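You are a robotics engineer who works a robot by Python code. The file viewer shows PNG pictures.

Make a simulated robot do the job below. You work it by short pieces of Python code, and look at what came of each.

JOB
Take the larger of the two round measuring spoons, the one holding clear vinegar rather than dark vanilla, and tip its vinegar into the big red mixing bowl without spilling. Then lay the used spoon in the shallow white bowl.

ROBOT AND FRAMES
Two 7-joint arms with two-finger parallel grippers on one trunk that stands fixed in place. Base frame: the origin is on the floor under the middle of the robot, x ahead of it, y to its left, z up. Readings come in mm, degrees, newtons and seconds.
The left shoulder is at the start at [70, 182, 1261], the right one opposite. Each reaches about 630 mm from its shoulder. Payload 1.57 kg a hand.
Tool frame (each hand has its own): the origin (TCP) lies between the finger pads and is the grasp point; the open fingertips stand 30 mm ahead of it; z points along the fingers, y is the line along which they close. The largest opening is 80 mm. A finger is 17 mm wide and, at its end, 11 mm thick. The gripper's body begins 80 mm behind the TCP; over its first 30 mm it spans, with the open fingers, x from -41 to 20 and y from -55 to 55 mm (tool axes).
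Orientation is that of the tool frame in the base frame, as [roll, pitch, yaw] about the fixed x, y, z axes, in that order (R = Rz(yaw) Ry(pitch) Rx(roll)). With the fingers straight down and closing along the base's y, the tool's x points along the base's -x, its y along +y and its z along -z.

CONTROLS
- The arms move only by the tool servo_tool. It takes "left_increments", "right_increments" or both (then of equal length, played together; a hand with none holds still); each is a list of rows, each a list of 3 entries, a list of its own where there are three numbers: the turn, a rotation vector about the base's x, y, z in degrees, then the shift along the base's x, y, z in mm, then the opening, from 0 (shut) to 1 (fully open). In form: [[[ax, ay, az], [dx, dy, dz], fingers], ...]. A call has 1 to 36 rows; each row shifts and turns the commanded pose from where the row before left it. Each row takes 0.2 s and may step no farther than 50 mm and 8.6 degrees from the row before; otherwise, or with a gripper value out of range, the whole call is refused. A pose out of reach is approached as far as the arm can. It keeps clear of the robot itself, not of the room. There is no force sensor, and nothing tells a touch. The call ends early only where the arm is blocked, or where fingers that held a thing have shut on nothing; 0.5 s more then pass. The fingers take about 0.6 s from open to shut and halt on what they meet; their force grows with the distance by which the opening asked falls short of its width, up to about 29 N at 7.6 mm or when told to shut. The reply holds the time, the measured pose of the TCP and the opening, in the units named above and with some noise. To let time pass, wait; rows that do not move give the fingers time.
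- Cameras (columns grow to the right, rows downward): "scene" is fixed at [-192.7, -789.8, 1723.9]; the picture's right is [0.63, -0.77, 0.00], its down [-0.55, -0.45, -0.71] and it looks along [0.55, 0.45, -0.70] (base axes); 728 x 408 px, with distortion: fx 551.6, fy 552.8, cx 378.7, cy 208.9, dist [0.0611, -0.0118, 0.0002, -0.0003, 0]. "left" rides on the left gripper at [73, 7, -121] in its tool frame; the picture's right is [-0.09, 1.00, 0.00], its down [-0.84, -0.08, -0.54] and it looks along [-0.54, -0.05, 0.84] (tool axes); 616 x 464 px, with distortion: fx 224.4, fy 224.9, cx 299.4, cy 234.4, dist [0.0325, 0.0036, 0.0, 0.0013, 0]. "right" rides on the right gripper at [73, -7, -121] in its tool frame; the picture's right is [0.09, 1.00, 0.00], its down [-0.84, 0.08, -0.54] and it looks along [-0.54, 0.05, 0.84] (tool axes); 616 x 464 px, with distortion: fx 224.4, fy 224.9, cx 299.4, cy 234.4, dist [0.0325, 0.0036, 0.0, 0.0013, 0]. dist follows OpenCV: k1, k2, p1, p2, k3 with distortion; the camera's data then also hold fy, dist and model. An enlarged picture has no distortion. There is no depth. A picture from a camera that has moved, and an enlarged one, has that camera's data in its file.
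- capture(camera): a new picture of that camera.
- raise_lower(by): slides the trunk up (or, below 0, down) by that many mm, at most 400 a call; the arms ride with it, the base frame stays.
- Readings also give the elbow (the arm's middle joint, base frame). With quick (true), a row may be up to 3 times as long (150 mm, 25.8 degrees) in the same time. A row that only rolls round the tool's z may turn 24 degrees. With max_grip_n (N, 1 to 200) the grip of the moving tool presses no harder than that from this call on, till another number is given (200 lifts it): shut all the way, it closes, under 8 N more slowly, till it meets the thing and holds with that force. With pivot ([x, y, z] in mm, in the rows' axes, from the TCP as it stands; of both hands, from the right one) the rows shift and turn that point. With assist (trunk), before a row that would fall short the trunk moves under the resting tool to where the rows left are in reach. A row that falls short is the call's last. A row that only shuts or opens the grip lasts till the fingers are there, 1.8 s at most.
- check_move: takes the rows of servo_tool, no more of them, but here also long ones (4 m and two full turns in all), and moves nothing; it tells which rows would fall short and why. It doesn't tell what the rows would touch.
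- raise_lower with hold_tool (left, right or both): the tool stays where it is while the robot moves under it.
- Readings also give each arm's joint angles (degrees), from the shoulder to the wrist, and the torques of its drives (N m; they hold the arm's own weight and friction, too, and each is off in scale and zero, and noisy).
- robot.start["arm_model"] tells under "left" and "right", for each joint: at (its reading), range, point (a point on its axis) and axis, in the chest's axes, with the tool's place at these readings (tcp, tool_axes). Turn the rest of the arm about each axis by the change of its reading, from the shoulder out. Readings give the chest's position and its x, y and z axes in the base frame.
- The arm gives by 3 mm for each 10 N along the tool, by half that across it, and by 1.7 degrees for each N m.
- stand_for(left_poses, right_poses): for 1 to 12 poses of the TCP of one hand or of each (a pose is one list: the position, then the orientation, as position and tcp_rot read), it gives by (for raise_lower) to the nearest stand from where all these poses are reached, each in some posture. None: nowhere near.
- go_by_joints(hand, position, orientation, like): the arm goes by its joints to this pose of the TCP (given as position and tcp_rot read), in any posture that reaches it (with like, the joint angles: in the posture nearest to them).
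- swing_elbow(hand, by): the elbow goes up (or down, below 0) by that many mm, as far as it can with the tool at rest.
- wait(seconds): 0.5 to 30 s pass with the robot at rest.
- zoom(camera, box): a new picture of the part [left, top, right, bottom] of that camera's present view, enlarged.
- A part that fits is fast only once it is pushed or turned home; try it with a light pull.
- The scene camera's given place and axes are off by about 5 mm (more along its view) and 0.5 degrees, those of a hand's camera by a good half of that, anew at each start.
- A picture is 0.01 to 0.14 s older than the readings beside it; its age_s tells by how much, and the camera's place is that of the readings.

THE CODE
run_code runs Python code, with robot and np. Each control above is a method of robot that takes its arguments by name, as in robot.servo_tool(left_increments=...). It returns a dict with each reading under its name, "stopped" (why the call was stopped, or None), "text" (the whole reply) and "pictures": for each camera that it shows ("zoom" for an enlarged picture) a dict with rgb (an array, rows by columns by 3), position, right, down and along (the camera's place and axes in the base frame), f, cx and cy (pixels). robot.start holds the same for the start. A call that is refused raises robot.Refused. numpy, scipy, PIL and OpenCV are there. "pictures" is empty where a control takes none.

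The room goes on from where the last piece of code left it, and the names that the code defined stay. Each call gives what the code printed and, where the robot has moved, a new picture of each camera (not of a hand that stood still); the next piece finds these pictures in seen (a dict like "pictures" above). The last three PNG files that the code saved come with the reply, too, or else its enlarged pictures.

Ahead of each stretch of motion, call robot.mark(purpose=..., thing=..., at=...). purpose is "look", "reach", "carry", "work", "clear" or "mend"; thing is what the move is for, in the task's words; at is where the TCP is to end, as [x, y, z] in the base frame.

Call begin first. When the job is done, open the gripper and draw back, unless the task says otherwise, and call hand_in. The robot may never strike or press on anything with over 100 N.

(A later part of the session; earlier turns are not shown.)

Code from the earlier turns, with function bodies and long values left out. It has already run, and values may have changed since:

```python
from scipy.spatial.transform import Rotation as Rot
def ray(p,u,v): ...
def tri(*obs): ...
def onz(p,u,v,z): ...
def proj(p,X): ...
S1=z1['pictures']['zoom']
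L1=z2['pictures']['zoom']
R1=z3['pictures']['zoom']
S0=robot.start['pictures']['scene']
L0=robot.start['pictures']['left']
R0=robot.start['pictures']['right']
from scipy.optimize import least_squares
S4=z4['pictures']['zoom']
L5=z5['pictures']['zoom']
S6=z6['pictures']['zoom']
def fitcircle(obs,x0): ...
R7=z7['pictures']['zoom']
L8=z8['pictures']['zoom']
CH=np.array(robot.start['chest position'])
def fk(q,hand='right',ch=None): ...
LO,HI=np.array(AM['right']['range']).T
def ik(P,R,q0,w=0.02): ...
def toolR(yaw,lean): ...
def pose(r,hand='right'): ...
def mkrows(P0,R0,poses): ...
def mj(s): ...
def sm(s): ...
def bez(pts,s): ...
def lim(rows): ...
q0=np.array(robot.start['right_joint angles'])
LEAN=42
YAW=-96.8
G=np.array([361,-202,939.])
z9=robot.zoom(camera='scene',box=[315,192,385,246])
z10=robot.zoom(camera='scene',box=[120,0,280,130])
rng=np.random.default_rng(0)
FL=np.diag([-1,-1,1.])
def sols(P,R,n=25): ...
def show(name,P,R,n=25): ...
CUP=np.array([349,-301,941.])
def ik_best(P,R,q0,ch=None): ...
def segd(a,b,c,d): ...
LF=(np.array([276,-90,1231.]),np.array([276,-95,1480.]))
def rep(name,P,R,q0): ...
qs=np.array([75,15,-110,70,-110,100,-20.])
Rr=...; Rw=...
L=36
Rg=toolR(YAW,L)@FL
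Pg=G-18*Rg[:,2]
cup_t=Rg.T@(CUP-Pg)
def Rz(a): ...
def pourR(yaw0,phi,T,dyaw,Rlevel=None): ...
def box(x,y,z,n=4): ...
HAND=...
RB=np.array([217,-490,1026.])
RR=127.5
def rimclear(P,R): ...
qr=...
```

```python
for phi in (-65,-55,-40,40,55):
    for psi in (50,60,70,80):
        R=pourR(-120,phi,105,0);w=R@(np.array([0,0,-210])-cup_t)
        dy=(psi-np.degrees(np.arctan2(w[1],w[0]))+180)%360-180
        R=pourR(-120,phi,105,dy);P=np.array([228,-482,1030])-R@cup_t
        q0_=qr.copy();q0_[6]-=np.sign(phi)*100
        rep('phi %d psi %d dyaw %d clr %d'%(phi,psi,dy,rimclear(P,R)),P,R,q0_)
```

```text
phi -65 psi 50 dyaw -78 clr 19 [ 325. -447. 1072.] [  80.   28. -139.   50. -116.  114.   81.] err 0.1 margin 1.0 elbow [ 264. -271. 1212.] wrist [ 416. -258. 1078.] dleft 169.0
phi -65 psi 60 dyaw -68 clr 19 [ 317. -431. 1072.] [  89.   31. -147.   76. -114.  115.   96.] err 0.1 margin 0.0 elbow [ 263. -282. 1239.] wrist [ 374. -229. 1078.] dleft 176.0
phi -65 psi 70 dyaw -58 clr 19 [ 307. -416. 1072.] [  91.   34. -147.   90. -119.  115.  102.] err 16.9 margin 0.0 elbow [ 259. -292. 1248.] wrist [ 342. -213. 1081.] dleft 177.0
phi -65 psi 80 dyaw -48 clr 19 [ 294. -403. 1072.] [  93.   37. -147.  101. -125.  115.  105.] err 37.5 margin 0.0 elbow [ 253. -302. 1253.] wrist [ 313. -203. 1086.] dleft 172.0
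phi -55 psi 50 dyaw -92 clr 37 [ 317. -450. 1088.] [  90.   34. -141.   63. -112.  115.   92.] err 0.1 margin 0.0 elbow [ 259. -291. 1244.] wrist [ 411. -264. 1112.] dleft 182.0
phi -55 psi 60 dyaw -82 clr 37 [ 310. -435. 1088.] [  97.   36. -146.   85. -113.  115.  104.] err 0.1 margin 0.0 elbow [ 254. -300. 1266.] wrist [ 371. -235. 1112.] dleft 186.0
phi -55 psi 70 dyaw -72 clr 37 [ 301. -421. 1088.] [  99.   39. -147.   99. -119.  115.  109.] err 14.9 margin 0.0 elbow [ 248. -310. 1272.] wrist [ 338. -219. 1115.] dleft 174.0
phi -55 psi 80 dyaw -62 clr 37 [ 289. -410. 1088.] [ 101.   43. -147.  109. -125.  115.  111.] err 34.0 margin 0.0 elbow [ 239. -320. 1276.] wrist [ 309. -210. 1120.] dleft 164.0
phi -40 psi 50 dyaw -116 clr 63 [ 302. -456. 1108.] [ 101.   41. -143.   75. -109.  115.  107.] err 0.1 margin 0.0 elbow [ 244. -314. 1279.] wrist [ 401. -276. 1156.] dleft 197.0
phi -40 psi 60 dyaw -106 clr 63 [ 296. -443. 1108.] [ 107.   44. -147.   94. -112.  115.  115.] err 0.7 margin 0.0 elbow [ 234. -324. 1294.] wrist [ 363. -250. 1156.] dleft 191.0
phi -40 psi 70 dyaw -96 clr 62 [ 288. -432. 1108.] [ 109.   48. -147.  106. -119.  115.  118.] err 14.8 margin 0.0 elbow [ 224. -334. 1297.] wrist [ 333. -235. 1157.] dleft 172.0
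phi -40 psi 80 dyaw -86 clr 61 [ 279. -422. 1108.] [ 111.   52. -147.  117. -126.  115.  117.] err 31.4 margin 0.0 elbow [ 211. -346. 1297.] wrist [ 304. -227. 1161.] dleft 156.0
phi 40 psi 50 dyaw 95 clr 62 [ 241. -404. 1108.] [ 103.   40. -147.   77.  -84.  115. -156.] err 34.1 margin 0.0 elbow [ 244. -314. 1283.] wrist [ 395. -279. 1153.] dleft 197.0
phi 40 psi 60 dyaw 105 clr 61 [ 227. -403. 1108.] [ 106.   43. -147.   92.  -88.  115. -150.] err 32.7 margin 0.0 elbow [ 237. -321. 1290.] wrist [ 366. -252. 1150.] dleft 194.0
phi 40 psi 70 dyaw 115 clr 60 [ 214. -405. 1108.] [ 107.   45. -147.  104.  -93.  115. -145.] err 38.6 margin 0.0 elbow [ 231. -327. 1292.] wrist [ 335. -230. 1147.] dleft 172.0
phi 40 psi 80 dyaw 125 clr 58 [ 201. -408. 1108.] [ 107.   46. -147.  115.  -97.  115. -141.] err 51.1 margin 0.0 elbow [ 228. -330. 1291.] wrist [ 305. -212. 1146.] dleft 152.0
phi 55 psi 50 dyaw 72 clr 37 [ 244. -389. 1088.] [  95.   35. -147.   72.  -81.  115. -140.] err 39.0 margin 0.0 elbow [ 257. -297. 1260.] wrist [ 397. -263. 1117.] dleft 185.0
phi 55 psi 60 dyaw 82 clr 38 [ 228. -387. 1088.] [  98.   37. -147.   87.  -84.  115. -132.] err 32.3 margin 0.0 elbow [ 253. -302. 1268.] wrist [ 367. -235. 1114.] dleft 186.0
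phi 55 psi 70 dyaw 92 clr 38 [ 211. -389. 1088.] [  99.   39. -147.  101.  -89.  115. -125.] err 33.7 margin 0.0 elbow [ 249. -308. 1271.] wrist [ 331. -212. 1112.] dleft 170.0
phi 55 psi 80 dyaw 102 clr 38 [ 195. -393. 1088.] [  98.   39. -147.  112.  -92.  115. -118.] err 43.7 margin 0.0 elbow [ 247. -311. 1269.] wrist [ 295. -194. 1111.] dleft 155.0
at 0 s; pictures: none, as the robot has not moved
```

```python
import time
t0=time.time()
def best_of(P,R,guesses):
    b=None
    for g in guesses:
        q,e=ik_best(P,R,np.array(g,float));m=np.minimum(q-LO,HI-q).min()-e
        if b is None or m>b[0]: b=(m,q,e)
    return b
for phi in (-60,-30,0):
    for psi in (90,110,130,150,170,185,200):
        R=pourR(-110,phi,102,0);w=R@(np.array([0,0,-210])-cup_t)
        dy=(psi-np.degrees(np.arctan2(w[1],w[0]))+180)%360-180
        R=pourR(-110,phi,102,dy);P=np.array([228,-505,1025])-R@cup_t
        m,q,e=best_of(P,R,[[60,100,-70,120,-130,70,90],[-20,60,0,120,-150,60,90],[100,120,-110,100,-160,80,60]])
        pts=fk(q)[2]
        print(phi,psi,'dy',round(dy),'clr',round(rimclear(P,R)),q.round(),'m',round(m),'elbow',pts[3].round(),'wrist',pts[5].round())
print(time.time()-t0)
```

```text
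-60 90 dy -55 clr 29 [ -66.  147.    4.  132. -130.  105.  126.] m -19 elbow [ 247. -299. 1317.] wrist [ 230. -226. 1129.]
-60 110 dy -35 clr 25 [ -66.  135.  -11.  144. -164.  115.  124.] m -35 elbow [ 218. -338. 1304.] wrist [ 159. -251. 1131.]
-60 130 dy -15 clr 23 [ -56.  -13.   47.  138. -103.    7. -105.] m 6 elbow [-101. -146. 1129.] wrist [  44. -286. 1101.]
-60 150 dy 5 clr 24 [  76.  143. -147.  117. -118.  -55.  -60.] m 0 elbow [ -97. -323. 1286.] wrist [ -20. -362. 1102.]
-60 170 dy 25 clr 27 [  82.  137. -143.   85. -148.  -73.  -26.] m 4 elbow [ -82. -340. 1266.] wrist [ -54. -455. 1102.]
-60 185 dy 40 clr 30 [ 101.  127. -147.   48. -164.  -98.   -9.] m -2 elbow [ -46. -363. 1220.] wrist [ -57. -528. 1103.]
-60 200 dy 55 clr 29 [ -64.   64.   16.   22. -164. -115.   -7.] m -34 elbow [  -1. -380. 1203.] wrist [ -42. -562. 1123.]
-30 90 dy -102 clr 60 [ -39.  131.   -6.  139. -136.  101.  134.] m 5 elbow [ 176. -349. 1357.] wrist [ 228. -255. 1185.]
-30 110 dy -82 clr 59 [ -53.  142.  -27.  144. -164.   98.  157.] m -32 elbow [ 215. -323. 1346.] wrist [ 163. -280. 1155.]
-30 130 dy -62 clr 58 [  12.   -6.  100.  144. -130.   92.  -73.] m -15 elbow [ 111. -182. 1047.] wrist [  60. -331. 1175.]
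-30 150 dy -42 clr 58 [-26.   4.  95. 129. -96.  76. -69.] m 15 elbow [ -28. -219. 1069.] wrist [  12. -380. 1185.]
-30 170 dy -22 clr 58 [-37.  20.  96. 100. -74.  86. -90.] m 29 elbow [ -51. -278. 1106.] wrist [ -18. -462. 1185.]
-30 185 dy -7 clr 59 [  38.  119. -125.   73. -130.  -89.    5.] m 22 elbow [   5. -382. 1325.] wrist [ -21. -527. 1185.]
-30 200 dy 8 clr 61 [ -59.   68.   66.   18.  -36.  115. -142.] m -1 elbow [  19. -391. 1221.] wrist [  -7. -589. 1185.]
0 90 dy -160 clr 99 [ -18.  124.  -17.  139. -130.  100.  154.] m 5 elbow [ 125. -367. 1366.] wrist [ 228. -278. 1216.]
0 110 dy -140 clr 99 [  29.  117.  -65.  144. -161.   90.  131.] m -27 elbow [  39. -385. 1338.] wrist [ 176. -308. 1211.]
0 130 dy -120 clr 100 [  -7.    7.   85.  144. -143.   86.  -11.] m -13 elbow [  46. -231. 1050.] wrist [  77. -347. 1213.]
0 150 dy -100 clr 99 [ -28.   13.   94.  130. -109.   76.  -21.] m 14 elbow [ -29. -253. 1080.] wrist [  31. -392. 1216.]
0 170 dy -80 clr 99 [-34.  26.  97. 104. -87.  84. -45.] m 31 elbow [ -38. -298. 1110.] wrist [   4. -466. 1216.]
0 185 dy -65 clr 100 [  17.  122. -111.   79. -117.  -83.   39.] m 25 elbow [  33. -378. 1352.] wrist [   2. -525. 1216.]
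0 200 dy -50 clr 99 [  91.  117. -109.   42.  -11.   91. -104.] m 24 elbow [ -11. -385. 1254.] wrist [  15. -583. 1216.]
3.198753833770752
at 0 s; pictures: none, as the robot has not moved
```

```python
from scipy.optimize import minimize
def setup(Lv):
    Rg=toolR(YAW,Lv)@FL;Pg=G-18*Rg[:,2];return Rg,Pg,Rg.T@(CUP-Pg),Rg.T@np.array([0,0,1.]),Rg.T@np.array([np.cos(np.radians(YAW)),np.sin(np.radians(YAW)),0])
def opt_pose(T,q0,Lv,dz,zr,rmax=30,wq=0.003):
    _,_,ct,nt,ht=setup(Lv);ch=CH+[0,0,dz]
    def res(q):
        p,R,_=fk(q,ch=ch);c=p+R@ct;n=R@nt;m=np.minimum(q-LO,HI-q)
        tl=[300*n[0],300*n[1]] if T==0 else [5*(np.degrees(np.arccos(n[2]))-T),0]
        return np.r_[tl,max(0,np.hypot(*(c-RB)[:2])-rmax),max(0,zr[0]-c[2]),max(0,c[2]-zr[1]),max(0,25-rimclear(p,R)),3*np.exp(-m/12),wq*(q-q0)]
    s=least_squares(res,np.clip(q0,LO+.1,HI-.1),bounds=(LO,HI));q=s.x
    p,R,pts=fk(q,ch=ch);c=p+R@ct;n=R@nt;h=R@ht
    print('L',Lv,'dz',dz,'T',T,q.round(),'m',np.minimum(q-LO,HI-q).min().round(),'cup',c.round(),'n_az',np.degrees(np.arctan2(n[1],n[0])).round(),'h',h,'wrist',pts[5].round(),'elb',pts[3].round(),'clr',round(rimclear(p,R)))
    return q
for Lv in (36,45):
  for dz in (0,40):
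    q=opt_pose(0,np.array([119,64,-132,105,-97,106,-25.]),Lv,dz,(1055,1070))
    for sg in (1,-1):
        q1=q.copy()
        for T in (35,70,105):
            q1[6]+=sg*35
            q1=opt_pose(T,q1,Lv,dz,(1015,1060),wq=0.01)
```

```text
L 36 dz 0 T 0 [ 105.   53. -128.   58.  -91.  102.  -39.] m 13.0 cup [ 227. -518. 1055.] n_az 160.0 h [-0.78 -0.63 -0.  ] wrist [ 409. -371. 1237.] elb [ 214. -346. 1286.] clr 25
L 36 dz 0 T 35 [ 110.   69. -115.   50.  -92.   90.  -11.] m 25.0 cup [ 240. -510. 1015.] n_az 153.0 h [-0.84  0.04 -0.54] wrist [ 343. -472. 1291.] elb [ 163. -379. 1287.] clr 25
L 36 dz 0 T 70 [  93.   48. -121.   35. -111.   97.   47.] m 18.0 cup [ 229. -517. 1015.] n_az 86.0 h [-0.74  0.27 -0.62] wrist [ 413. -410. 1222.] elb [ 230. -332. 1261.] clr 28
L 36 dz 0 T 105 [  71.   27. -126.   21. -126.  104.   70.] m 11.0 cup [ 227. -518. 1015.] n_az 86.0 h [-0.83 -0.1  -0.55] wrist [ 431. -320. 1097.] elb [ 257. -266. 1186.] clr 25
L 36 dz 0 T 35 [ 100.   54. -127.   62.  -82.  102.  -79.] m 13.0 cup [ 242. -504. 1000.] n_az -42.0 h [-0.36 -0.9  -0.23] wrist [ 403. -362. 1204.] elb [ 213. -347. 1274.] clr 7
L 36 dz 0 T 70 [  99.   47. -139.   72.  -85.  112. -111.] m 3.0 cup [ 233. -516. 1015.] n_az -5.0 h [ 0.03 -0.94 -0.33] wrist [ 396. -311. 1154.] elb [ 231. -331. 1270.] clr 25
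L 36 dz 0 T 105 [ 102.   44. -147.   74.  -94.  115. -172.] m 0.0 cup [ 242. -515. 1004.] n_az 26.0 h [ 0.04 -0.57 -0.82] wrist [ 391. -305. 1151.] elb [ 235. -325. 1279.] clr 35
L 36 dz 40 T 0 [  97.   55. -123.   62.  -95.   97.  -36.] m 18.0 cup [ 229. -518. 1055.] n_az 173.0 h [-0.74 -0.67 -0.  ] wrist [ 402. -361. 1237.] elb [ 212. -349. 1307.] clr 25
L 36 dz 40 T 35 [ 101.   70. -111.   57.  -94.   85.   -4.] m 30.0 cup [ 246. -499. 1018.] n_az 152.0 h [-0.85  0.01 -0.53] wrist [ 352. -452. 1291.] elb [ 164. -380. 1312.] clr 25
L 36 dz 40 T 70 [  90.   53. -118.   43. -112.   93.   56.] m 22.0 cup [ 228. -518. 1015.] n_az 87.0 h [-0.69  0.28 -0.67] wrist [ 398. -413. 1234.] elb [ 216. -345. 1291.] clr 35
L 36 dz 40 T 105 [  67.   28. -124.   24. -126.  102.   79.] m 13.0 cup [ 227. -518. 1015.] n_az 88.0 h [-0.8  -0.14 -0.59] wrist [ 418. -310. 1106.] elb [ 251. -266. 1213.] clr 30
L 36 dz 40 T 35 [  92.   55. -123.   66.  -86.   97.  -77.] m 18.0 cup [ 241. -503. 1003.] n_az -37.0 h [-0.3  -0.93 -0.22] wrist [ 394. -348. 1205.] elb [ 212. -349. 1295.] clr 8
L 36 dz 40 T 70 [  89.   48. -136.   72.  -90.  107. -106.] m 8.0 cup [ 221. -520. 1016.] n_az -3.0 h [ 0.06 -0.95 -0.3 ] wrist [ 378. -306. 1148.] elb [ 228. -332. 1283.] clr 25
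L 36 dz 40 T 105 [  82.   45. -141.   71. -100.  113. -145.] m 2.0 cup [ 207. -545. 1009.] n_az 18.0 h [ 0.1 -0.8 -0.6] wrist [ 353. -305. 1102.] elb [ 231. -325. 1263.] clr 3
L 45 dz 0 T 0 [ 101.   47. -130.   56.  -92.  104.  -38.] m 11.0 cup [ 231. -517. 1055.] n_az 173.0 h [-0.74 -0.67 -0.  ] wrist [ 424. -341. 1214.] elb [ 232. -328. 1279.] clr 25
L 45 dz 0 T 35 [ 103.   58. -122.   51.  -98.   95.   -4.] m 20.0 cup [ 223. -519. 1015.] n_az 137.0 h [-0.91 -0.17 -0.38] wrist [ 393. -413. 1246.] elb [ 201. -356. 1280.] clr 25
L 45 dz 0 T 70 [ 100.   52. -122.   36. -105.   98.   45.] m 17.0 cup [ 231. -516. 1015.] n_az 92.0 h [-0.67  0.23 -0.7 ] wrist [ 401. -428. 1253.] elb [ 219. -341. 1276.] clr 39
L 45 dz 0 T 105 [  76.   28. -126.   21. -120.  105.   69.] m 10.0 cup [ 228. -518. 1015.] n_az 90.0 h [-0.81 -0.15 -0.57] wrist [ 440. -325. 1121.] elb [ 261. -269. 1199.] clr 29
L 45 dz 0 T 35 [ 111.   65. -119.   46.  -86.   95.  -34.] m 20.0 cup [ 238. -511. 1015.] n_az -173.0 h [-0.79 -0.21 -0.57] wrist [ 355. -467. 1294.] elb [ 176. -371. 1292.] clr 34
L 45 dz 0 T 70 [106.  99. -85.  57. -81.  92. -36.] m 23.0 cup [ 243. -505. 1015.] n_az -178.0 h [-0.34  0.17 -0.93] wrist [ 183. -552. 1311.] elb [  57. -401. 1261.] clr 78
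L 45 dz 0 T 105 [109. 120. -92.  50. -46.  89. -68.] m 26.0 cup [ 244. -504. 1039.] n_az -176.0 h [ 0.24  0.25 -0.94] wrist [  28. -578. 1243.] elb [ -16. -381. 1232.] clr 109
L 45 dz 40 T 0 [  92.   46. -126.   55.  -95.  100.  -36.] m 15.0 cup [ 231. -517. 1055.] n_az -178.0 h [-0.72 -0.69 -0.  ] wrist [ 420. -337. 1214.] elb [ 235. -326. 1296.] clr 25
L 45 dz 40 T 35 [  94.   54. -122.   53.  -98.   91.    3.] m 24.0 cup [ 222. -510. 1022.] n_az 132.0 h [-0.92 -0.2  -0.33] wrist [ 401. -390. 1238.] elb [ 213. -348. 1302.] clr 25
L 45 dz 40 T 70 [  94.   56. -118.   42. -106.   94.   52.] m 21.0 cup [ 231. -517. 1015.] n_az 93.0 h [-0.65  0.23 -0.73] wrist [ 392. -428. 1259.] elb [ 210. -351. 1302.] clr 42
L 45 dz 40 T 105 [  74.   31. -125.   25. -117.  102.   80.] m 13.0 cup [ 228. -518. 1015.] n_az 86.0 h [-0.73 -0.13 -0.67] wrist [ 430. -331. 1148.] elb [ 255. -279. 1236.] clr 43
L 45 dz 40 T 35 [ 102.   68. -115.   50.  -84.   91.  -46.] m 24.0 cup [ 238. -511. 1015.] n_az -151.0 h [-0.74 -0.35 -0.57] wrist [ 352. -464. 1295.] elb [ 170. -376. 1315.] clr 33
L 45 dz 40 T 70 [105.  96. -98.  52. -71.  89. -61.] m 26.0 cup [ 243. -506. 1015.] n_az -159.0 h [-0.36 -0.01 -0.93] wrist [ 197. -557. 1313.] elb [  69. -401. 1299.] clr 81
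L 45 dz 40 T 105 [ 109.  119. -103.   48.  -38.   87.  -87.] m 28.0 cup [ 245. -502. 1043.] n_az -166.0 h [ 0.23  0.15 -0.96] wrist [  36. -579. 1253.] elb [ -11. -383. 1270.] clr 122
at 0 s; pictures: none, as the robot has not moved
```

```python
L=38
Rg,Pg,cup_t,n_t,h_t=setup(L)
Ppre=Pg+np.array([2,15,55.])
qpre=rep('pre',Ppre,Rg,qs)
for s in np.linspace(0,1,16):
    q=q0+(qpre-q0)*s;p,R,pts=fk(q)
    d=min(segd(pts[1],pts[3],*LF),segd(pts[3],pts[5],*LF),segd(pts[5],p,*LF))
    print(round(s,2),'tcp',p.round(),'cam',(p+R@[85,-7,-125]).round(),'wrist',pts[5].round(),'elb',pts[3].round(),'dleft',round(d),'rim',round(rimclear(p,R)))
eul=Rot.from_matrix(Rg).as_euler('xyz',degrees=True);print(Ppre,eul)
```

```text
pre [ 364. -176. 1008.] [  96.    9. -124.   81.  -87.   95.  -15.] err 0.0 margin 20.0 elbow [ 288. -198. 1274.] wrist [ 380.  -48. 1174.] dleft 67.0
0.0 tcp [ 135. -181. 1330.] cam [  50. -188. 1455.] wrist [ 135. -181. 1540.] elb [  14. -306. 1434.] dleft 166 rim 320
0.07 tcp [ 155. -207. 1329.] cam [  64. -215. 1450.] wrist [ 144. -244. 1535.] elb [  13. -334. 1409.] dleft 167 rim 304
0.13 tcp [ 176. -231. 1319.] cam [  86. -241. 1441.] wrist [ 158. -302. 1516.] elb [  18. -359. 1381.] dleft 172 rim 282
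0.2 tcp [ 197. -251. 1300.] cam [ 115. -264. 1427.] wrist [ 178. -349. 1485.] elb [  29. -378. 1351.] dleft 178 rim 257
0.27 tcp [ 219. -262. 1274.] cam [ 151. -282. 1407.] wrist [ 205. -382. 1446.] elb [  46. -391. 1321.] dleft 181 rim 231
0.33 tcp [ 242. -263. 1242.] cam [ 191. -289. 1383.] wrist [ 238. -398. 1403.] elb [  68. -399. 1294.] dleft 176 rim 207
0.4 tcp [ 262. -253. 1208.] cam [ 234. -283. 1353.] wrist [ 275. -396. 1361.] elb [  94. -399. 1269.] dleft 165 rim 189
0.47 tcp [ 279. -233. 1173.] cam [ 275. -262. 1321.] wrist [ 312. -377. 1322.] elb [ 123. -394. 1250.] dleft 154 rim 177
0.53 tcp [ 290. -208. 1139.] cam [ 310. -229. 1288.] wrist [ 346. -344. 1289.] elb [ 154. -382. 1235.] dleft 150 rim 163
0.6 tcp [ 296. -181. 1107.] cam [ 336. -186. 1253.] wrist [ 373. -300. 1262.] elb [ 184. -366. 1227.] dleft 152 rim 164
0.67 tcp [ 298. -159. 1076.] cam [ 351. -139. 1217.] wrist [ 391. -250. 1241.] elb [ 212. -344. 1225.] dleft 150 rim 176
0.73 tcp [ 298. -144. 1049.] cam [ 356.  -95. 1180.] wrist [ 401. -198. 1223.] elb [ 237. -319. 1227.] dleft 143 rim 193
0.8 tcp [ 301. -139. 1025.] cam [ 356.  -60. 1142.] wrist [ 402. -149. 1209.] elb [ 258. -291. 1235.] dleft 131 rim 209
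0.87 tcp [ 311. -145. 1008.] cam [ 355.  -38. 1106.] wrist [ 396. -107. 1196.] elb [ 274. -261. 1246.] dleft 106 rim 210
0.93 tcp [ 332. -158. 1001.] cam [ 360.  -30. 1075.] wrist [ 388.  -72. 1184.] elb [ 284. -229. 1259.] dleft 85 rim 197
1.0 tcp [ 364. -176. 1008.] cam [ 374.  -32. 1054.] wrist [ 380.  -48. 1174.] elb [ 288. -198. 1274.] dleft 67 rim 187
[ 364.31 -176.   1008.18] [180.   38.   83.2]
at 0 s; pictures: none, as the robot has not moved
```

```python
PL,RL=pose(robot.start,'left')
tgtL=PL+[15,120,0]
rowsL=mkrows(PL,RL,[(PL+(tgtL-PL)*sm(i/5),RL,1) for i in range(1,6)]);print(lim(rowsL))
print(robot.check_move(left_increments=rowsL)['text'])
```

```text
(np.float64(0.0), np.float64(35.796424402445574))
every row is in reach
at 0 s; pictures: scene
```

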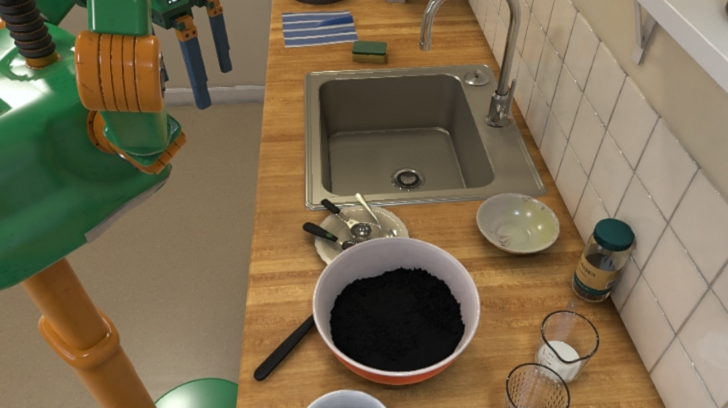

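```python
robot.mark(purpose='clear',thing="room for the right arm over the larger measuring spoon",at=tgtL.tolist())
r=robot.servo_tool(left_increments=rowsL);print(r['stopped'],r['left_position'],r['left_elbow'])
robot.mark(purpose='reach',thing='larger measuring spoon with vinegar',at=Ppre.tolist())
r=robot.go_by_joints(hand='right',position=Ppre.tolist(),orientation=eul.tolist(),like=qpre.tolist());print(r['text'])
```

```text
None [290.7, 82.1, 1261.6] [214.9, 261.7, 1404.0]
clock: 7.4
left_position: [290.7, 82.6, 1261.9]
left_tcp_rot: [-180.0, 0.0, -179.9]
left_opening: 80.0
left_joint angles: [134.6, 26.8, -90.6, 94.2, -47.8, 105.2, -106.8]
left_joint torques: [4.67, 0.52, 1.55, -2.24, 0.03, 0.08, -0.06]
left_elbow: [216.0, 259.6, 1408.1]
right_position: [364.0, -175.6, 1008.8]
right_tcp_rot: [-179.7, 38.0, 83.4]
right_opening: 79.9
right_joint angles: [96.3, 10.1, -122.9, 82.4, -87.9, 96.5, -13.9]
right_joint torques: [6.23, -0.19, 1.8, -0.53, -0.23, 0.46, 0.0]
right_elbow: [288.0, -203.2, 1271.1]
trunk travel left (down, up): [-899.0, 41.0]
chest position: [3.5, -0.8, 1260.1]
chest axes: [[1.0, 0.0, -0.0026], [0.0, 1.0, 0.0], [0.0026, 0.0, 1.0]]
at 7 s; pictures: scene, right, left
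```

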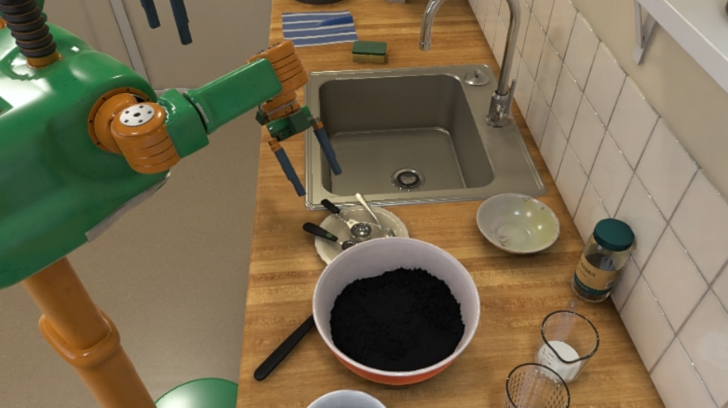

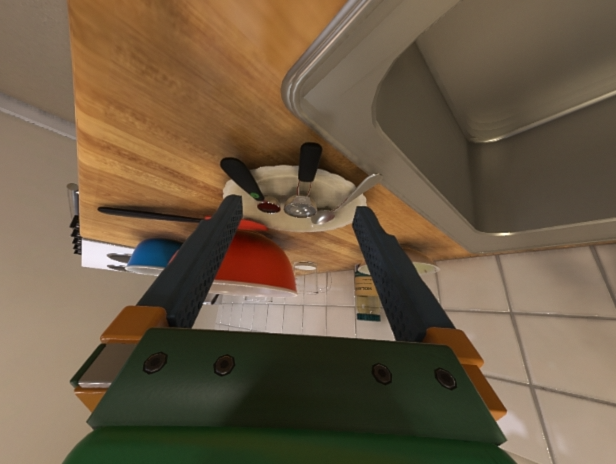

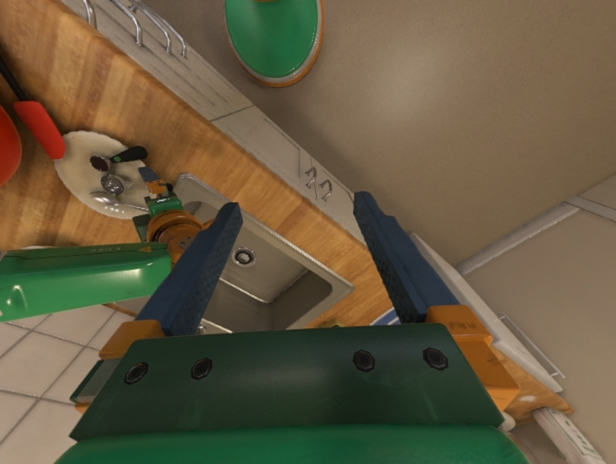

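```python
rpre=r
Ra=robot.zoom(camera='right',box=[215,125,385,253])['pictures']['zoom']
Rb=robot.zoom(camera='right',box=[245,135,365,225])['pictures']['zoom']
Sa=robot.zoom(camera='scene',box=[250,150,420,246])['pictures']['zoom']
Rfull=seen['right']
Pc,Rc=pose(r)
for y in (-40,40):
    for x in (-8.5,8.5):
        X=Pc+Rc@[x,y,30];print(x,y,proj(Ra,X),proj(Sa,X))
print(proj(Rb,[[362.7,-186,942],[357.3,-233,942.6],[349,-301,941]]))
print(Ra['position'])
```

```text
-8.5 -40 [[114.34 317.99]] [[253.   195.12]]
8.5 -40 [[111.29 240.93]] [[236.58 197.26]]
-8.5 40 [[494.77 349.04]] [[386.35 114.31]]
8.5 40 [[513.07 275.52]] [[368.81 117.4 ]]
[[307.14  88.29]
 [284.48 259.19]
 [263.02 401.88]]
[ 372.5  -43.8 1059. ]
at 7 s; pictures: 019_zoom.png, 020_zoom.png, 021_zoom.png
```

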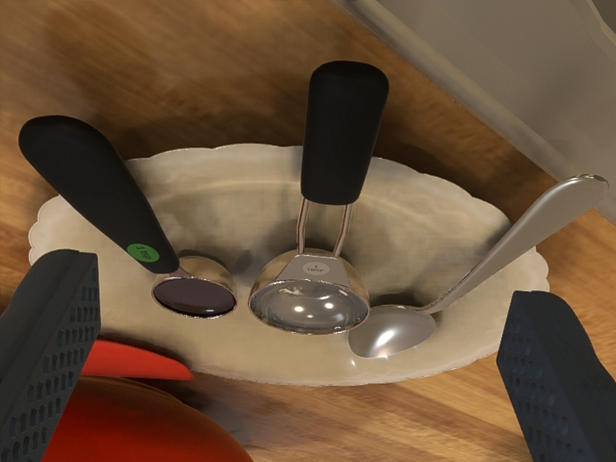

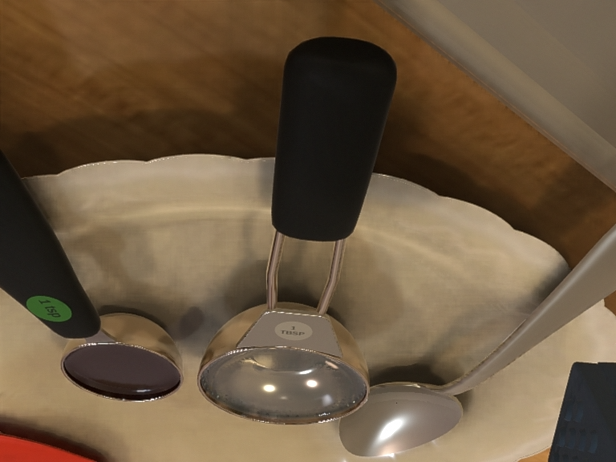

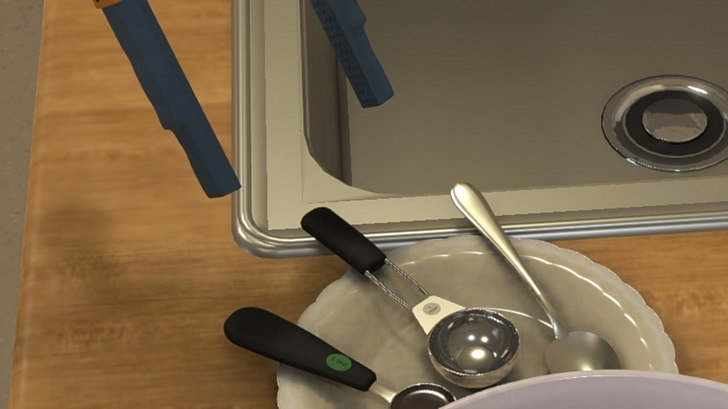

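```python
Lb=robot.zoom(camera='left',box=[50,125,180,223])['pictures']['zoom']
Lc=robot.zoom(camera='left',box=[215,160,385,288])['pictures']['zoom']
Rc_=robot.zoom(camera='right',box=[190,190,450,385])['pictures']['zoom']
S9=z9['pictures']['zoom'];S10=z10['pictures']['zoom']
PLn,RLn=pose(rpre,'left')
for y in (-41,41):
    for x in (-8.5,8.5):
        print(x,y,proj(Lc,PLn+RLn@[x,y,30]),proj(S10,PL+RL@[x,y,30]))
```

```text
-8.5 -41 [[108.03 226.07]] [[458.61 225.78]]
8.5 -41 [[ 89.25 152.93]] [[433.38 239.12]]
-8.5 41 [[496.74 194.58]] [[360.94 175.83]]
8.5 41 [[499.71 117.8 ]] [[335.72 188.17]]
at 7 s; pictures: 022_zoom.png, 023_zoom.png, 024_zoom.png
```

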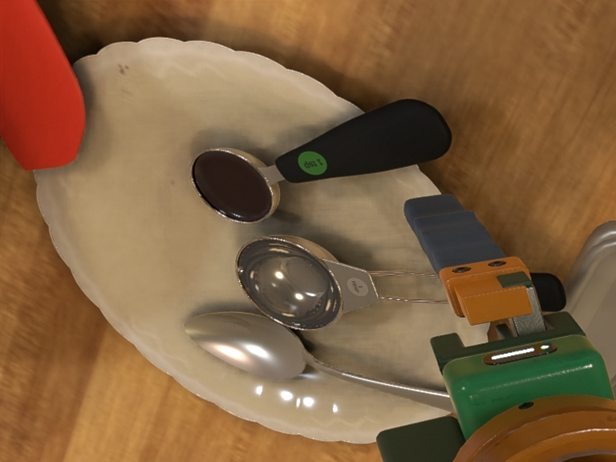

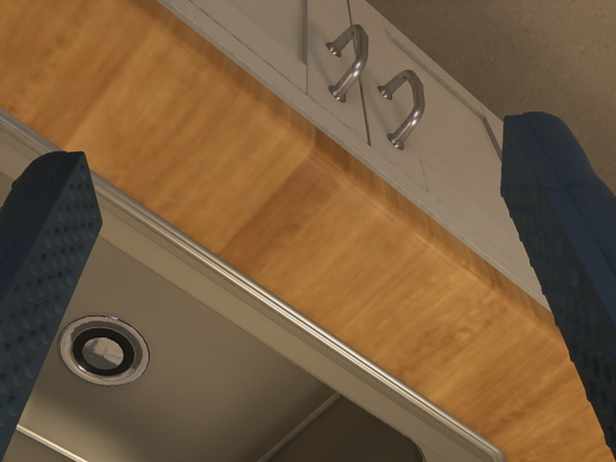

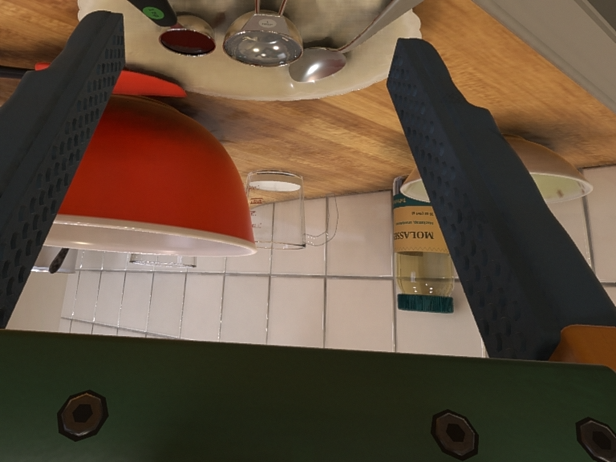

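```python
def corr(p,c):
    A=np.stack([p['right'],p['down'],p['along']],1);A2=A@Rot.from_rotvec(np.radians(c[3:6])).as_matrix()
    o=dict(p);o['position']=np.array(p['position'])+A@c[:3];o['right'],o['down'],o['along']=A2.T;return o
pts_obs={
 'label':[('s',S1,346,193),('s',S9,372,231),('s',Sa,432,309),('l',L1,346,290),('l',Lb,357,287),('r',R1,345,272),('r',Rb,293.5,330)],
 'green':[('s',S1,247,250),('s',S9,207,325),('l',L1,321,169),('l',Lb,312,163),('r',R1,363,176),('r',Rb,49,309)],
 'hstart':[('s',S9,273,155),('l',L1,434,291),('r',R1,427,288),('r',Rb,310,228)],
 'tabA':[('s',S9,338,231),('l',L1,361,276),('l',Lb,368,271),('r',R1,360,263),('r',Rb,267,311)],
 'tabB':[('s',S9,375,207),('l',L1,364,303),('l',Lb,379,300),('r',R1,358,286),('r',Rb,328,317)],
 'drain':[('s',S0,407,179),('l',L0,277,258),('r',R0,293,273),('l',Lc,103,352)],
 'wb':[('s',S4,328,270),('l',L5,364,180)],
}
circ_obs={
 'cup':[('s',S9,[(364,292),(380,256),(410,238),(450,231),(495,242),(522,265),(530,290),(515,321),(485,340),(445,347),(400,338),(373,316)]),
        ('l',L1,[(233,277),(245,250),(275,241),(310,256),(331,295),(318,323),(290,333),(252,315)]),
        ('r',Rb,[(198,381),(215,360),(250,348),(290,347),(330,356),(358,375),(369,396),(350,415),(295,424),(245,417),(210,400)])],
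 'white':[('s',S4,[(157,185),(175,127),(230,81),(320,65),(420,83),(500,133),(553,225),(530,293),(460,338),(380,348),(290,330),(200,268)]),
        ('l',L5,[(99,180),(125,122),(215,97),(320,116),(420,173),(495,290),(470,345),(380,371),(280,355),(180,305),(120,240)])],
 'red':[('s',S6,[(202,205),(222,143),(280,91),(365,73),(450,92),(510,145),(533,212),(515,275),(460,325),(370,346),(290,329),(225,272)]),
        ('r',R7,[(118,160),(128,108),(150,75),(140,240),(200,322),(290,381),(380,403),(450,387),(495,335),(504,270),(480,205),(430,137)]),
        ('l',L8,[(0,109),(70,168),(130,246),(165,320),(170,380),(140,432),(70,451),(10,444)])]}
tips=[('r',Ra,Pc,Rc,1,-1,97,254),('r',Ra,Pc,Rc,-1,-1,101,331),('r',Ra,Pc,Rc,1,1,514,292),('r',Ra,Pc,Rc,-1,1,497,361),
 ('s',Sa,Pc,Rc,-1,-1,241,187),('s',Sa,Pc,Rc,1,1,363,108),('s',Sa,Pc,Rc,-1,1,379,105),
 ('l',Lc,PLn,RLn,1,-1,84,152),('l',Lc,PLn,RLn,-1,-1,102,224),('l',Lc,PLn,RLn,1,1,504,116),('l',Lc,PLn,RLn,-1,1,501,192)]
names=list(pts_obs);cn=list(circ_obs)
x0=np.r_[np.zeros(18),8.5,41,30,np.concatenate([tri(*[o[1:] for o in pts_obs[n]])[0] for n in names]),349,-301,941,21,543,-530,960,77,217,-490,1026,127]
def unpack(x):
    C={'s':x[:6],'l':x[6:12],'r':x[12:18]};k=21+3*len(names)
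    return C,x[18:21],x[21:k].reshape(-1,3),x[k:].reshape(-1,4)
def res(x):
    C,tp,X,ci=unpack(x);r=[C['s']/[4,4,7,.4,.4,.4],C['l']/[2,2,3,.25,.25,.25],C['r']/[2,2,3,.25,.25,.25],(tp-[8.5,40.5,30])/[.5,1,.7]]
    for n,Xn in zip(names,X):
        for c,p,u,v in pts_obs[n]:
            o,d=ray(corr(p,C[c]),u,v);r.append(np.cross(Xn-o,d)/(2.5 if n=='drain' else 0.7))
    for n,q in zip(cn,ci):
        for c,p,uv in circ_obs[n]:
            pc=corr(p,C[c]);r.append([(np.hypot(*(onz(pc,u,v,q[2])[:2]-q[:2]))-q[3])/(1.2 if n=='cup' else 2) for u,v in uv])
    for c,p,P,R,sx,sy,u,v in tips:
        o,d=ray(corr(p,C[c]),u,v);r.append(np.cross(P+R@(tp*[sx,sy,1])-o,d)/(0.8 if c=='s' else 0.5))
    return np.concatenate(r)
s=least_squares(res,x0);C,tp,X,ci=unpack(s.x)
print(np.std(s.fun),C,tp);print(dict(zip(names,X)));print(dict(zip(cn,ci)))
rb=corr(Rb,C['r']);l1=corr(L1,C['l']);s9=corr(S9,C['s']);r1=corr(R1,C['r'])
zc=X[2][2]
print('Rb',[onz(rb,u,v,zc) for u,v in [(285,65),(397,75),(272,215),(362,222),(341,55)]])
print('L1',[onz(l1,u,v,zc) for u,v in [(535,277),(535,313),(440,276),(440,308),(545,295)]])
print('S9',[onz(s9,u,v,zc) for u,v in [(140,78),(190,52),(158,58)]])
```

```text
0.4925334287012473 {'s': array([-0.74,  2.1 , -7.92, -0.14,  0.29, -0.08]), 'l': array([-0.31, -0.41,  1.6 , -0.24,  0.21, -0.02]), 'r': array([ 2.19, -2.57,  0.05,  0.05, -0.34, -0.1 ])} [ 8.31 41.54 30.05]
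{'label': array([ 357.56, -274.91,  931.89]), 'green': array([ 304.26, -265.52,  933.95]), 'hstart': array([ 362.  , -235.76,  931.47]), 'tabA': array([ 351.99, -267.37,  931.08]), 'tabB': array([ 364.94, -269.17,  931.16]), 'drain': array([ 713.53, -157.49,  736.12]), 'wb': array([ 548.3 , -534.17,  911.17])}
{'cup': array([ 353.76, -303.71,  932.71,   21.3 ]), 'white': array([ 551.17, -535.76,  952.01,   78.68]), 'red': array([ 217.83, -494.81, 1019.93,  129.33])}
Rb [array([ 359.58, -189.45,  931.47]), array([ 377.07, -191.27,  931.47]), array([ 355.15, -230.4 ,  931.47]), array([ 372.21, -231.94,  931.47]), array([ 368.32, -187.04,  931.47])]
L1 [array([ 358.9 , -189.89,  931.47]), array([ 375.75, -194.23,  931.47]), array([ 354.72, -232.07,  931.47]), array([ 369.58, -236.66,  931.47]), array([ 367.64, -187.54,  931.47])]
S9 [array([ 361.22, -187.58,  931.47]), array([ 377.37, -191.13,  931.47]), array([ 370.07, -185.98,  931.47])]
at 7 s; pictures: none, as the robot has not moved
```

```python
cov=np.linalg.inv(s.jac.T@s.jac);print('sd hstart',np.sqrt(np.diag(cov))[27:30])
CUP=ci[0][:3].copy();RB=ci[2][:3].copy();RR=ci[2][3];WB=ci[1][:3].copy();WR=ci[1][3]
CH=np.array(rpre['chest position']);CA=np.array(rpre['chest axes']).T
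YAW=-96.9;G=np.array([366.7,-202.5,931.5])
Rg,Pg,cup_t,n_t,h_t=setup(L);print(Pg,cup_t)
def slerp(Ra_,Rb_,s): return Rot.from_rotvec(Rot.from_matrix(Rb_@Ra_.T).as_rotvec()*s).as_matrix()@Ra_
N=8
down=[(Pc+(Pg-Pc)*sm(i/N),slerp(Pc,Rg,sm(i/N)),max(0.42,1-0.58*i/4)) for i in range(1,N+1)]
rowsD=mkrows(Pc,Rc,down)
def pourpath(y0,phi,dy,C0,C1,T,N):
    out=[]
    for i in range(1,N+1):
        s=i/N;R=pourR(y0,phi,T*s,dy*s);out.append((C0+(C1-C0)*sm(s/0.7)-R@cup_t,R,0.2))
    return out
for y0,phi,dy in [(-135,-50,-80),(-135,-45,-75),(-130,-40,-85)]:
    C0=np.array([228,-512,1058.]);C1=np.array([225,-515,1012.])
    R=toolR(y0,L)@FL
    path=[(Pg,Rg,.4),(Pg+[0,-5,125],Rg,.2),(C0-R@cup_t,R,.2)]+pourpath(y0,phi,dy,C0,C1,108,8)
    print(y0,phi,dy,robot.check_move(right_increments=mkrows(Pc,Rc,path))['text'])
    q=np.array(rpre['right_joint angles'])
    for P,R,g in path: q=rep(' clr %d'%rimclear(P,R),P,R,q)
```

```text
sd hstart [0.51 0.67 0.91]
[ 368.03 -191.5   945.68] [-81.15  -0.68  79.86]
Traceback (most recent call last):
  File "code18", line 9, in <module>
    down=[(Pc+(Pg-Pc)*sm(i/N),slerp(Pc,Rg,sm(i/N)),max(0.42,1-0.58*i/4)) for i in range(1,N+1)]
                              ~~~~~^^^^^^^^^^^^^^^
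  File "code18", line 7, in slerp
    def slerp(Ra_,Rb_,s): return Rot.from_rotvec(Rot.from_matrix(Rb_@Ra_.T).as_rotvec()*s).as_matrix()@Ra_
                                                 ~~~~~~~~~~~~~~~^^^^^^^^^^^
ValueError: Expected `matrix` to have shape (3, 3) or (N, 3, 3), got (3,)
at 7 s; pictures: none, as the robot has not moved
```

```python
N=8
down=[(Pc+(Pg-Pc)*sm(i/N),slerp(Rc,Rg,sm(i/N)),max(0.42,1-0.58*i/4)) for i in range(1,N+1)]
rowsD=mkrows(Pc,Rc,down)
def pourpath(y0,phi,dy,C0,C1,T,N):
    out=[]
    for i in range(1,N+1):
        s=i/N;R=pourR(y0,phi,T*s,dy*s);out.append((C0+(C1-C0)*sm(s/0.7)-R@cup_t,R,0.2))
    return out
for y0,phi,dy in [(-135,-50,-80),(-135,-45,-75),(-130,-40,-85)]:
    C0=np.array([228,-512,1058.]);C1=np.array([225,-515,1012.])
    R=toolR(y0,L)@FL
    path=[(Pg,Rg,.4),(Pg+[0,-5,125],Rg,.2),(C0-R@cup_t,R,.2)]+pourpath(y0,phi,dy,C0,C1,108,8)
    print(y0,phi,dy,robot.check_move(right_increments=mkrows(Pc,Rc,path))['text'])
    q=np.array(rpre['right_joint angles'])
    for P,R,g in path: q=rep(' clr %d'%rimclear(P,R),P,R,q)
```

```text
-135 -50 -80 every row is in reach
 clr 176 [ 368. -191.  946.] [  83.   11. -121.   73.  -99.   93.  -17.] err 0.0 margin 22.0 elbow [ 287. -204. 1221.] wrist [ 384.  -63. 1111.] dleft 92.0
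 clr 174 [ 368. -196. 1071.] [ 111.   14. -127.   89.  -79.   97.  -19.] err 0.0 margin 18.0 elbow [ 279. -217. 1325.] wrist [ 384.  -68. 1236.] dleft 75.0
 clr 30 [ 308. -433. 1071.] [ 109.   56. -129.   72.  -94.  104.  -34.] err 0.0 margin 11.0 elbow [ 205. -353. 1292.] wrist [ 400. -341. 1236.] dleft 217.0
 clr 39 [ 316. -447. 1084.] [ 115.   63. -126.   76.  -97.  102.  -24.] err 0.0 margin 13.0 elbow [ 182. -368. 1296.] wrist [ 382. -362. 1264.] dleft 222.0
 clr 39 [ 317. -460. 1089.] [ 118.   71. -123.   84. -104.  100.   -9.] err 0.0 margin 15.0 elbow [ 156. -382. 1290.] wrist [ 358. -370. 1275.] dleft 223.0
 clr 38 [ 314. -470. 1090.] [ 117.   78. -119.   94. -113.  100.    8.] err 0.0 margin 15.0 elbow [ 134. -391. 1279.] wrist [ 335. -364. 1270.] dleft 223.0
 clr 38 [ 310. -476. 1088.] [ 113.   82. -117.  103. -123.  101.   27.] err 0.0 margin 14.0 elbow [ 123. -394. 1271.] wrist [ 320. -346. 1252.] dleft 223.0
 clr 39 [ 305. -479. 1086.] [ 110.   79. -122.  108. -131.  104.   49.] err 0.0 margin 11.0 elbow [ 131. -392. 1270.] wrist [ 317. -323. 1226.] dleft 223.0
 clr 44 [ 303. -477. 1086.] [ 109.   70. -131.  106. -132.  108.   72.] err 0.0 margin 7.0 elbow [ 162. -381. 1275.] wrist [ 329. -299. 1194.] dleft 219.0
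 clr 39 [ 303. -475. 1084.] [ 102.   56. -137.   94. -127.  111.   91.] err 0.0 margin 4.0 elbow [ 207. -354. 1273.] wrist [ 355. -283. 1154.] dleft 216.0
 clr 35 [ 308. -473. 1078.] [  90.   41. -139.   71. -120.  113.  100.] err 0.1 margin 2.0 elbow [ 246. -314. 1244.] wrist [ 391. -282. 1105.] dleft 196.0
-135 -45 -75 every row is in reach
 clr 176 [ 368. -191.  946.] [  83.   11. -121.   73.  -99.   93.  -17.] err 0.0 margin 22.0 elbow [ 287. -204. 1221.] wrist [ 384.  -63. 1111.] dleft 92.0
 clr 174 [ 368. -196. 1071.] [ 111.   14. -127.   89.  -79.   97.  -19.] err 0.0 margin 18.0 elbow [ 279. -217. 1325.] wrist [ 384.  -68. 1236.] dleft 75.0
 clr 30 [ 308. -433. 1071.] [ 109.   56. -129.   72.  -94.  104.  -34.] err 0.0 margin 11.0 elbow [ 205. -353. 1292.] wrist [ 400. -341. 1236.] dleft 217.0
 clr 41 [ 315. -446. 1086.] [ 116.   64. -126.   76.  -97.  102.  -25.] err 0.0 margin 13.0 elbow [ 179. -370. 1297.] wrist [ 379. -364. 1268.] dleft 222.0
 clr 42 [ 315. -459. 1093.] [ 120.   73. -122.   85. -104.  100.  -12.] err 0.0 margin 15.0 elbow [ 148. -385. 1289.] wrist [ 350. -374. 1282.] dleft 223.0
 clr 43 [ 310. -468. 1095.] [ 118.   83. -116.   97. -113.  100.    3.] err 0.0 margin 15.0 elbow [ 119. -395. 1274.] wrist [ 320. -370. 1280.] dleft 223.0
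 clr 45 [ 303. -474. 1094.] [ 103.   89. -102.  109. -124.  100.   21.] err 0.0 margin 15.0 elbow [  98. -399. 1262.] wrist [ 295. -352. 1265.] dleft 223.0
 clr 48 [ 296. -474. 1093.] [  81.   90.  -87.  118. -135.  102.   43.] err 0.0 margin 13.0 elbow [  94. -400. 1258.] wrist [ 282. -326. 1241.] dleft 223.0
 clr 55 [ 291. -471. 1094.] [ 108.   84. -123.  121. -143.  109.   66.] err 0.0 margin 6.0 elbow [ 116. -396. 1261.] wrist [ 284. -296. 1210.] dleft 207.0
 clr 44 [ 289. -465. 1091.] [ 109.   68. -138.  115. -139.  115.   93.] err 0.1 margin 0.0 elbow [ 167. -379. 1274.] wrist [ 302. -270. 1169.] dleft 192.0
 clr 33 [ 292. -458. 1085.] [ 101.   49. -147.  100. -125.  115.  115.] err 0.2 margin 0.0 elbow [ 226. -337. 1272.] wrist [ 333. -256. 1120.] dleft 202.0
-130 -40 -85 right hand would fall short: row 11 (row 11: joint 3, 6 at its end (1 is at the shoulder); short by 5.0 mm and 8.0 degrees; another posture of the arm reaches the last pose; with assist the robot looks for a place from which the rows are in reach)
 clr 176 [ 368. -191.  946.] [  83.   11. -121.   73.  -99.   93.  -17.] err 0.0 margin 22.0 elbow [ 287. -204. 1221.] wrist [ 384.  -63. 1111.] dleft 92.0
 clr 174 [ 368. -196. 1071.] [ 111.   14. -127.   89.  -79.   97.  -19.] err 0.0 margin 18.0 elbow [ 279. -217. 1325.] wrist [ 384.  -68. 1236.] dleft 75.0
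 clr 31 [ 301. -426. 1071.] [ 112.   60. -130.   83.  -96.  104.  -33.] err 0.0 margin 11.0 elbow [ 193. -361. 1294.] wrist [ 384. -327. 1236.] dleft 220.0
 clr 43 [ 310. -441. 1087.] [ 118.   67. -126.   82.  -98.  102.  -26.] err 0.0 margin 13.0 elbow [ 168. -375. 1296.] wrist [ 369. -359. 1271.] dleft 223.0
 clr 46 [ 312. -456. 1096.] [ 122.   76. -122.   88. -103.  101.  -15.] err 0.0 margin 14.0 elbow [ 138. -389. 1287.] wrist [ 341. -377. 1288.] dleft 223.0
 clr 49 [ 307. -468. 1099.] [ 117.   86. -111.   98. -112.  100.   -1.] err 0.0 margin 15.0 elbow [ 107. -398. 1269.] wrist [ 308. -379. 1289.] dleft 223.0
 clr 52 [ 299. -475. 1099.] [   8.  109.  -19.  110. -108.   79.   26.] err 0.0 margin 34.0 elbow [  85. -390. 1326.] wrist [ 280. -365. 1277.] dleft 223.0
 clr 56 [ 290. -477. 1099.] [   7.  112.  -24.  121. -121.   79.   54.] err 0.0 margin 23.0 elbow [  84. -387. 1335.] wrist [ 263. -338. 1254.] dleft 223.0
 clr 64 [ 284. -473. 1100.] [ -16.  118.  -12.  126. -129.   86.   84.] err 0.0 margin 18.0 elbow [ 120. -377. 1348.] wrist [ 263. -304. 1224.] dleft 215.0
 clr 52 [ 282. -466. 1098.] [ -44.  128.    4.  122. -125.   96.  111.] err 0.0 margin 19.0 elbow [ 182. -353. 1342.] wrist [ 282. -274. 1184.] dleft 190.0
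 clr 36 [ 285. -458. 1091.] [ -65.  141.   13.  108. -114.  102.  128.] err 0.1 margin 1.0 elbow [ 239. -315. 1312.] wrist [ 316. -255. 1134.] dleft 189.0
at 7 s; pictures: scene
```

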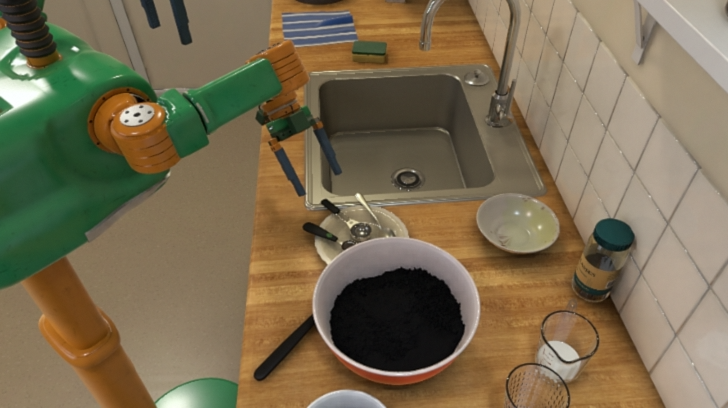

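```python
robot.mark(purpose='reach',thing='larger measuring spoon with vinegar',at=Pg.tolist())
r=robot.servo_tool(right_increments=rowsD);print(r['text'])
Pcmd,Rcmd=Pg.copy(),Rg.copy()
Rd=robot.zoom(camera='right',box=[245,180,365,270])['pictures']['zoom']
Sd=robot.zoom(camera='scene',box=[290,180,400,250])['pictures']['zoom']
```

```text
clock: 9.4
left_position: [290.9, 82.6, 1261.9]
left_tcp_rot: [-180.0, 0.0, -179.9]
left_opening: 80.0
left_joint angles: [134.6, 26.8, -90.6, 94.2, -47.8, 105.2, -106.8]
left_joint torques: [4.5, 0.42, 1.65, -1.94, 0.07, 0.09, -0.07]
left_elbow: [216.0, 259.6, 1408.1]
right_position: [369.0, -190.9, 946.1]
right_tcp_rot: [179.8, 38.1, 83.0]
right_opening: 33.9
right_joint angles: [85.8, 8.5, -127.4, 72.7, -94.3, 88.8, -15.8]
right_joint torques: [6.53, 0.36, 1.65, -0.36, -0.25, 0.45, 0.06]
right_elbow: [286.7, -197.3, 1231.4]
right joints allow a turn about the tool's z of: [190.0, -150.0]
trunk travel left (down, up): [-899.0, 41.0]
chest position: [3.6, -0.8, 1260.1]
chest axes: [[1.0, 0.0, -0.0027], [0.0, 1.0, 0.0], [0.0027, 0.0, 1.0]]
at 9 s; pictures: scene, right, 030_zoom.png, 031_zoom.png
```

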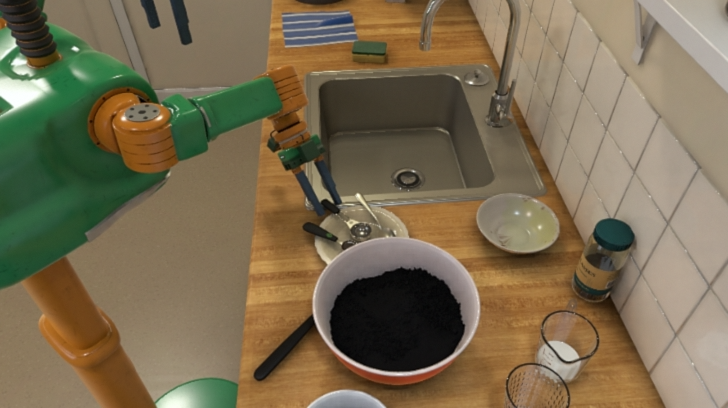

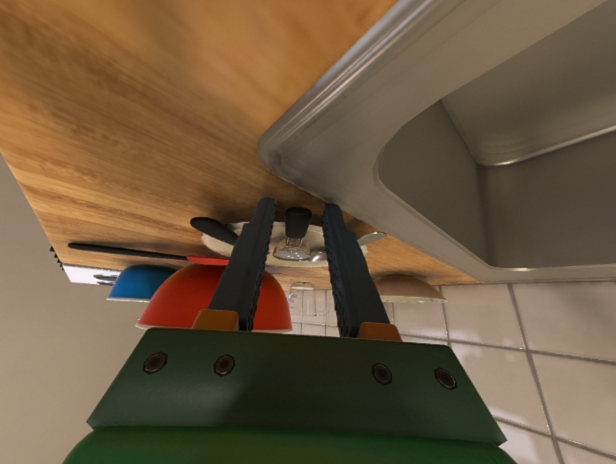

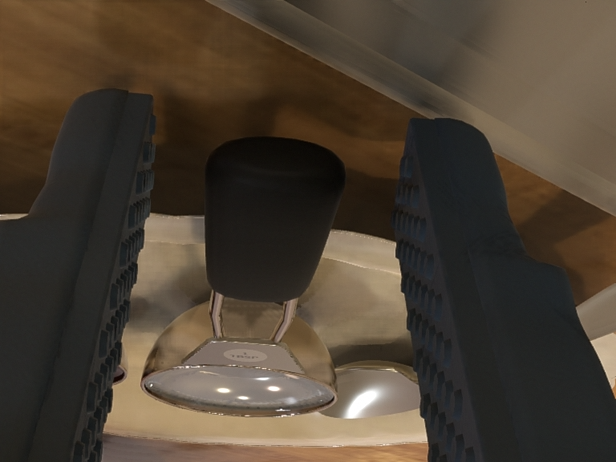

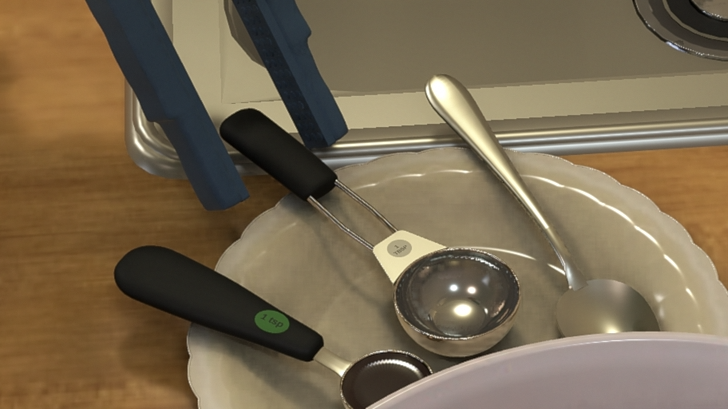

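```python
rd=corr(Rd,C['r']);print(proj(rd,[[368.3,-187,931.5],X[0],CUP]))
robot.mark(purpose='reach',thing='larger measuring spoon with vinegar',at=Pg.tolist())
Z=[0,0,0]
r=robot.servo_tool(right_increments=[[Z,Z,g] for g in (0.34,0.27,0.22,0.17,0.0)]);print(r['text'])
Re=robot.zoom(camera='right',box=[245,180,365,270])['pictures']['zoom']
Se=robot.zoom(camera='scene',box=[290,180,400,250])['pictures']['zoom']
```

```text
[[279.19 157.37]
 [248.53 352.35]
 [241.39 391.22]]
clock: 11.2
left_position: [291.5, 82.6, 1260.5]
left_tcp_rot: [-180.0, 0.0, -179.8]
left_opening: 80.0
left_joint angles: [134.6, 26.8, -90.6, 94.1, -47.8, 105.2, -106.8]
left_joint torques: [4.35, 0.6, 1.56, -2.17, 0.02, 0.09, -0.05]
left_elbow: [215.3, 261.1, 1406.5]
right_position: [369.5, -191.3, 945.7]
right_tcp_rot: [179.9, 38.1, 83.0]
right_opening: 16.6
right_joint angles: [85.7, 8.5, -127.4, 72.2, -94.3, 88.8, -16.2]
right_joint torques: [6.46, 0.25, 1.91, -0.21, -0.22, 0.32, 0.04]
right_elbow: [286.7, -197.3, 1231.4]
right joints allow a turn about the tool's z of: [190.0, -150.0]
trunk travel left (down, up): [-899.0, 41.0]
chest position: [3.4, -0.6, 1260.1]
chest axes: [[1.0, 0.0, -0.0025], [0.0, 1.0, -0.0001], [0.0025, 0.0001, 1.0]]
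at 12 s; pictures: scene, right, 034_zoom.png, 035_zoom.png
```

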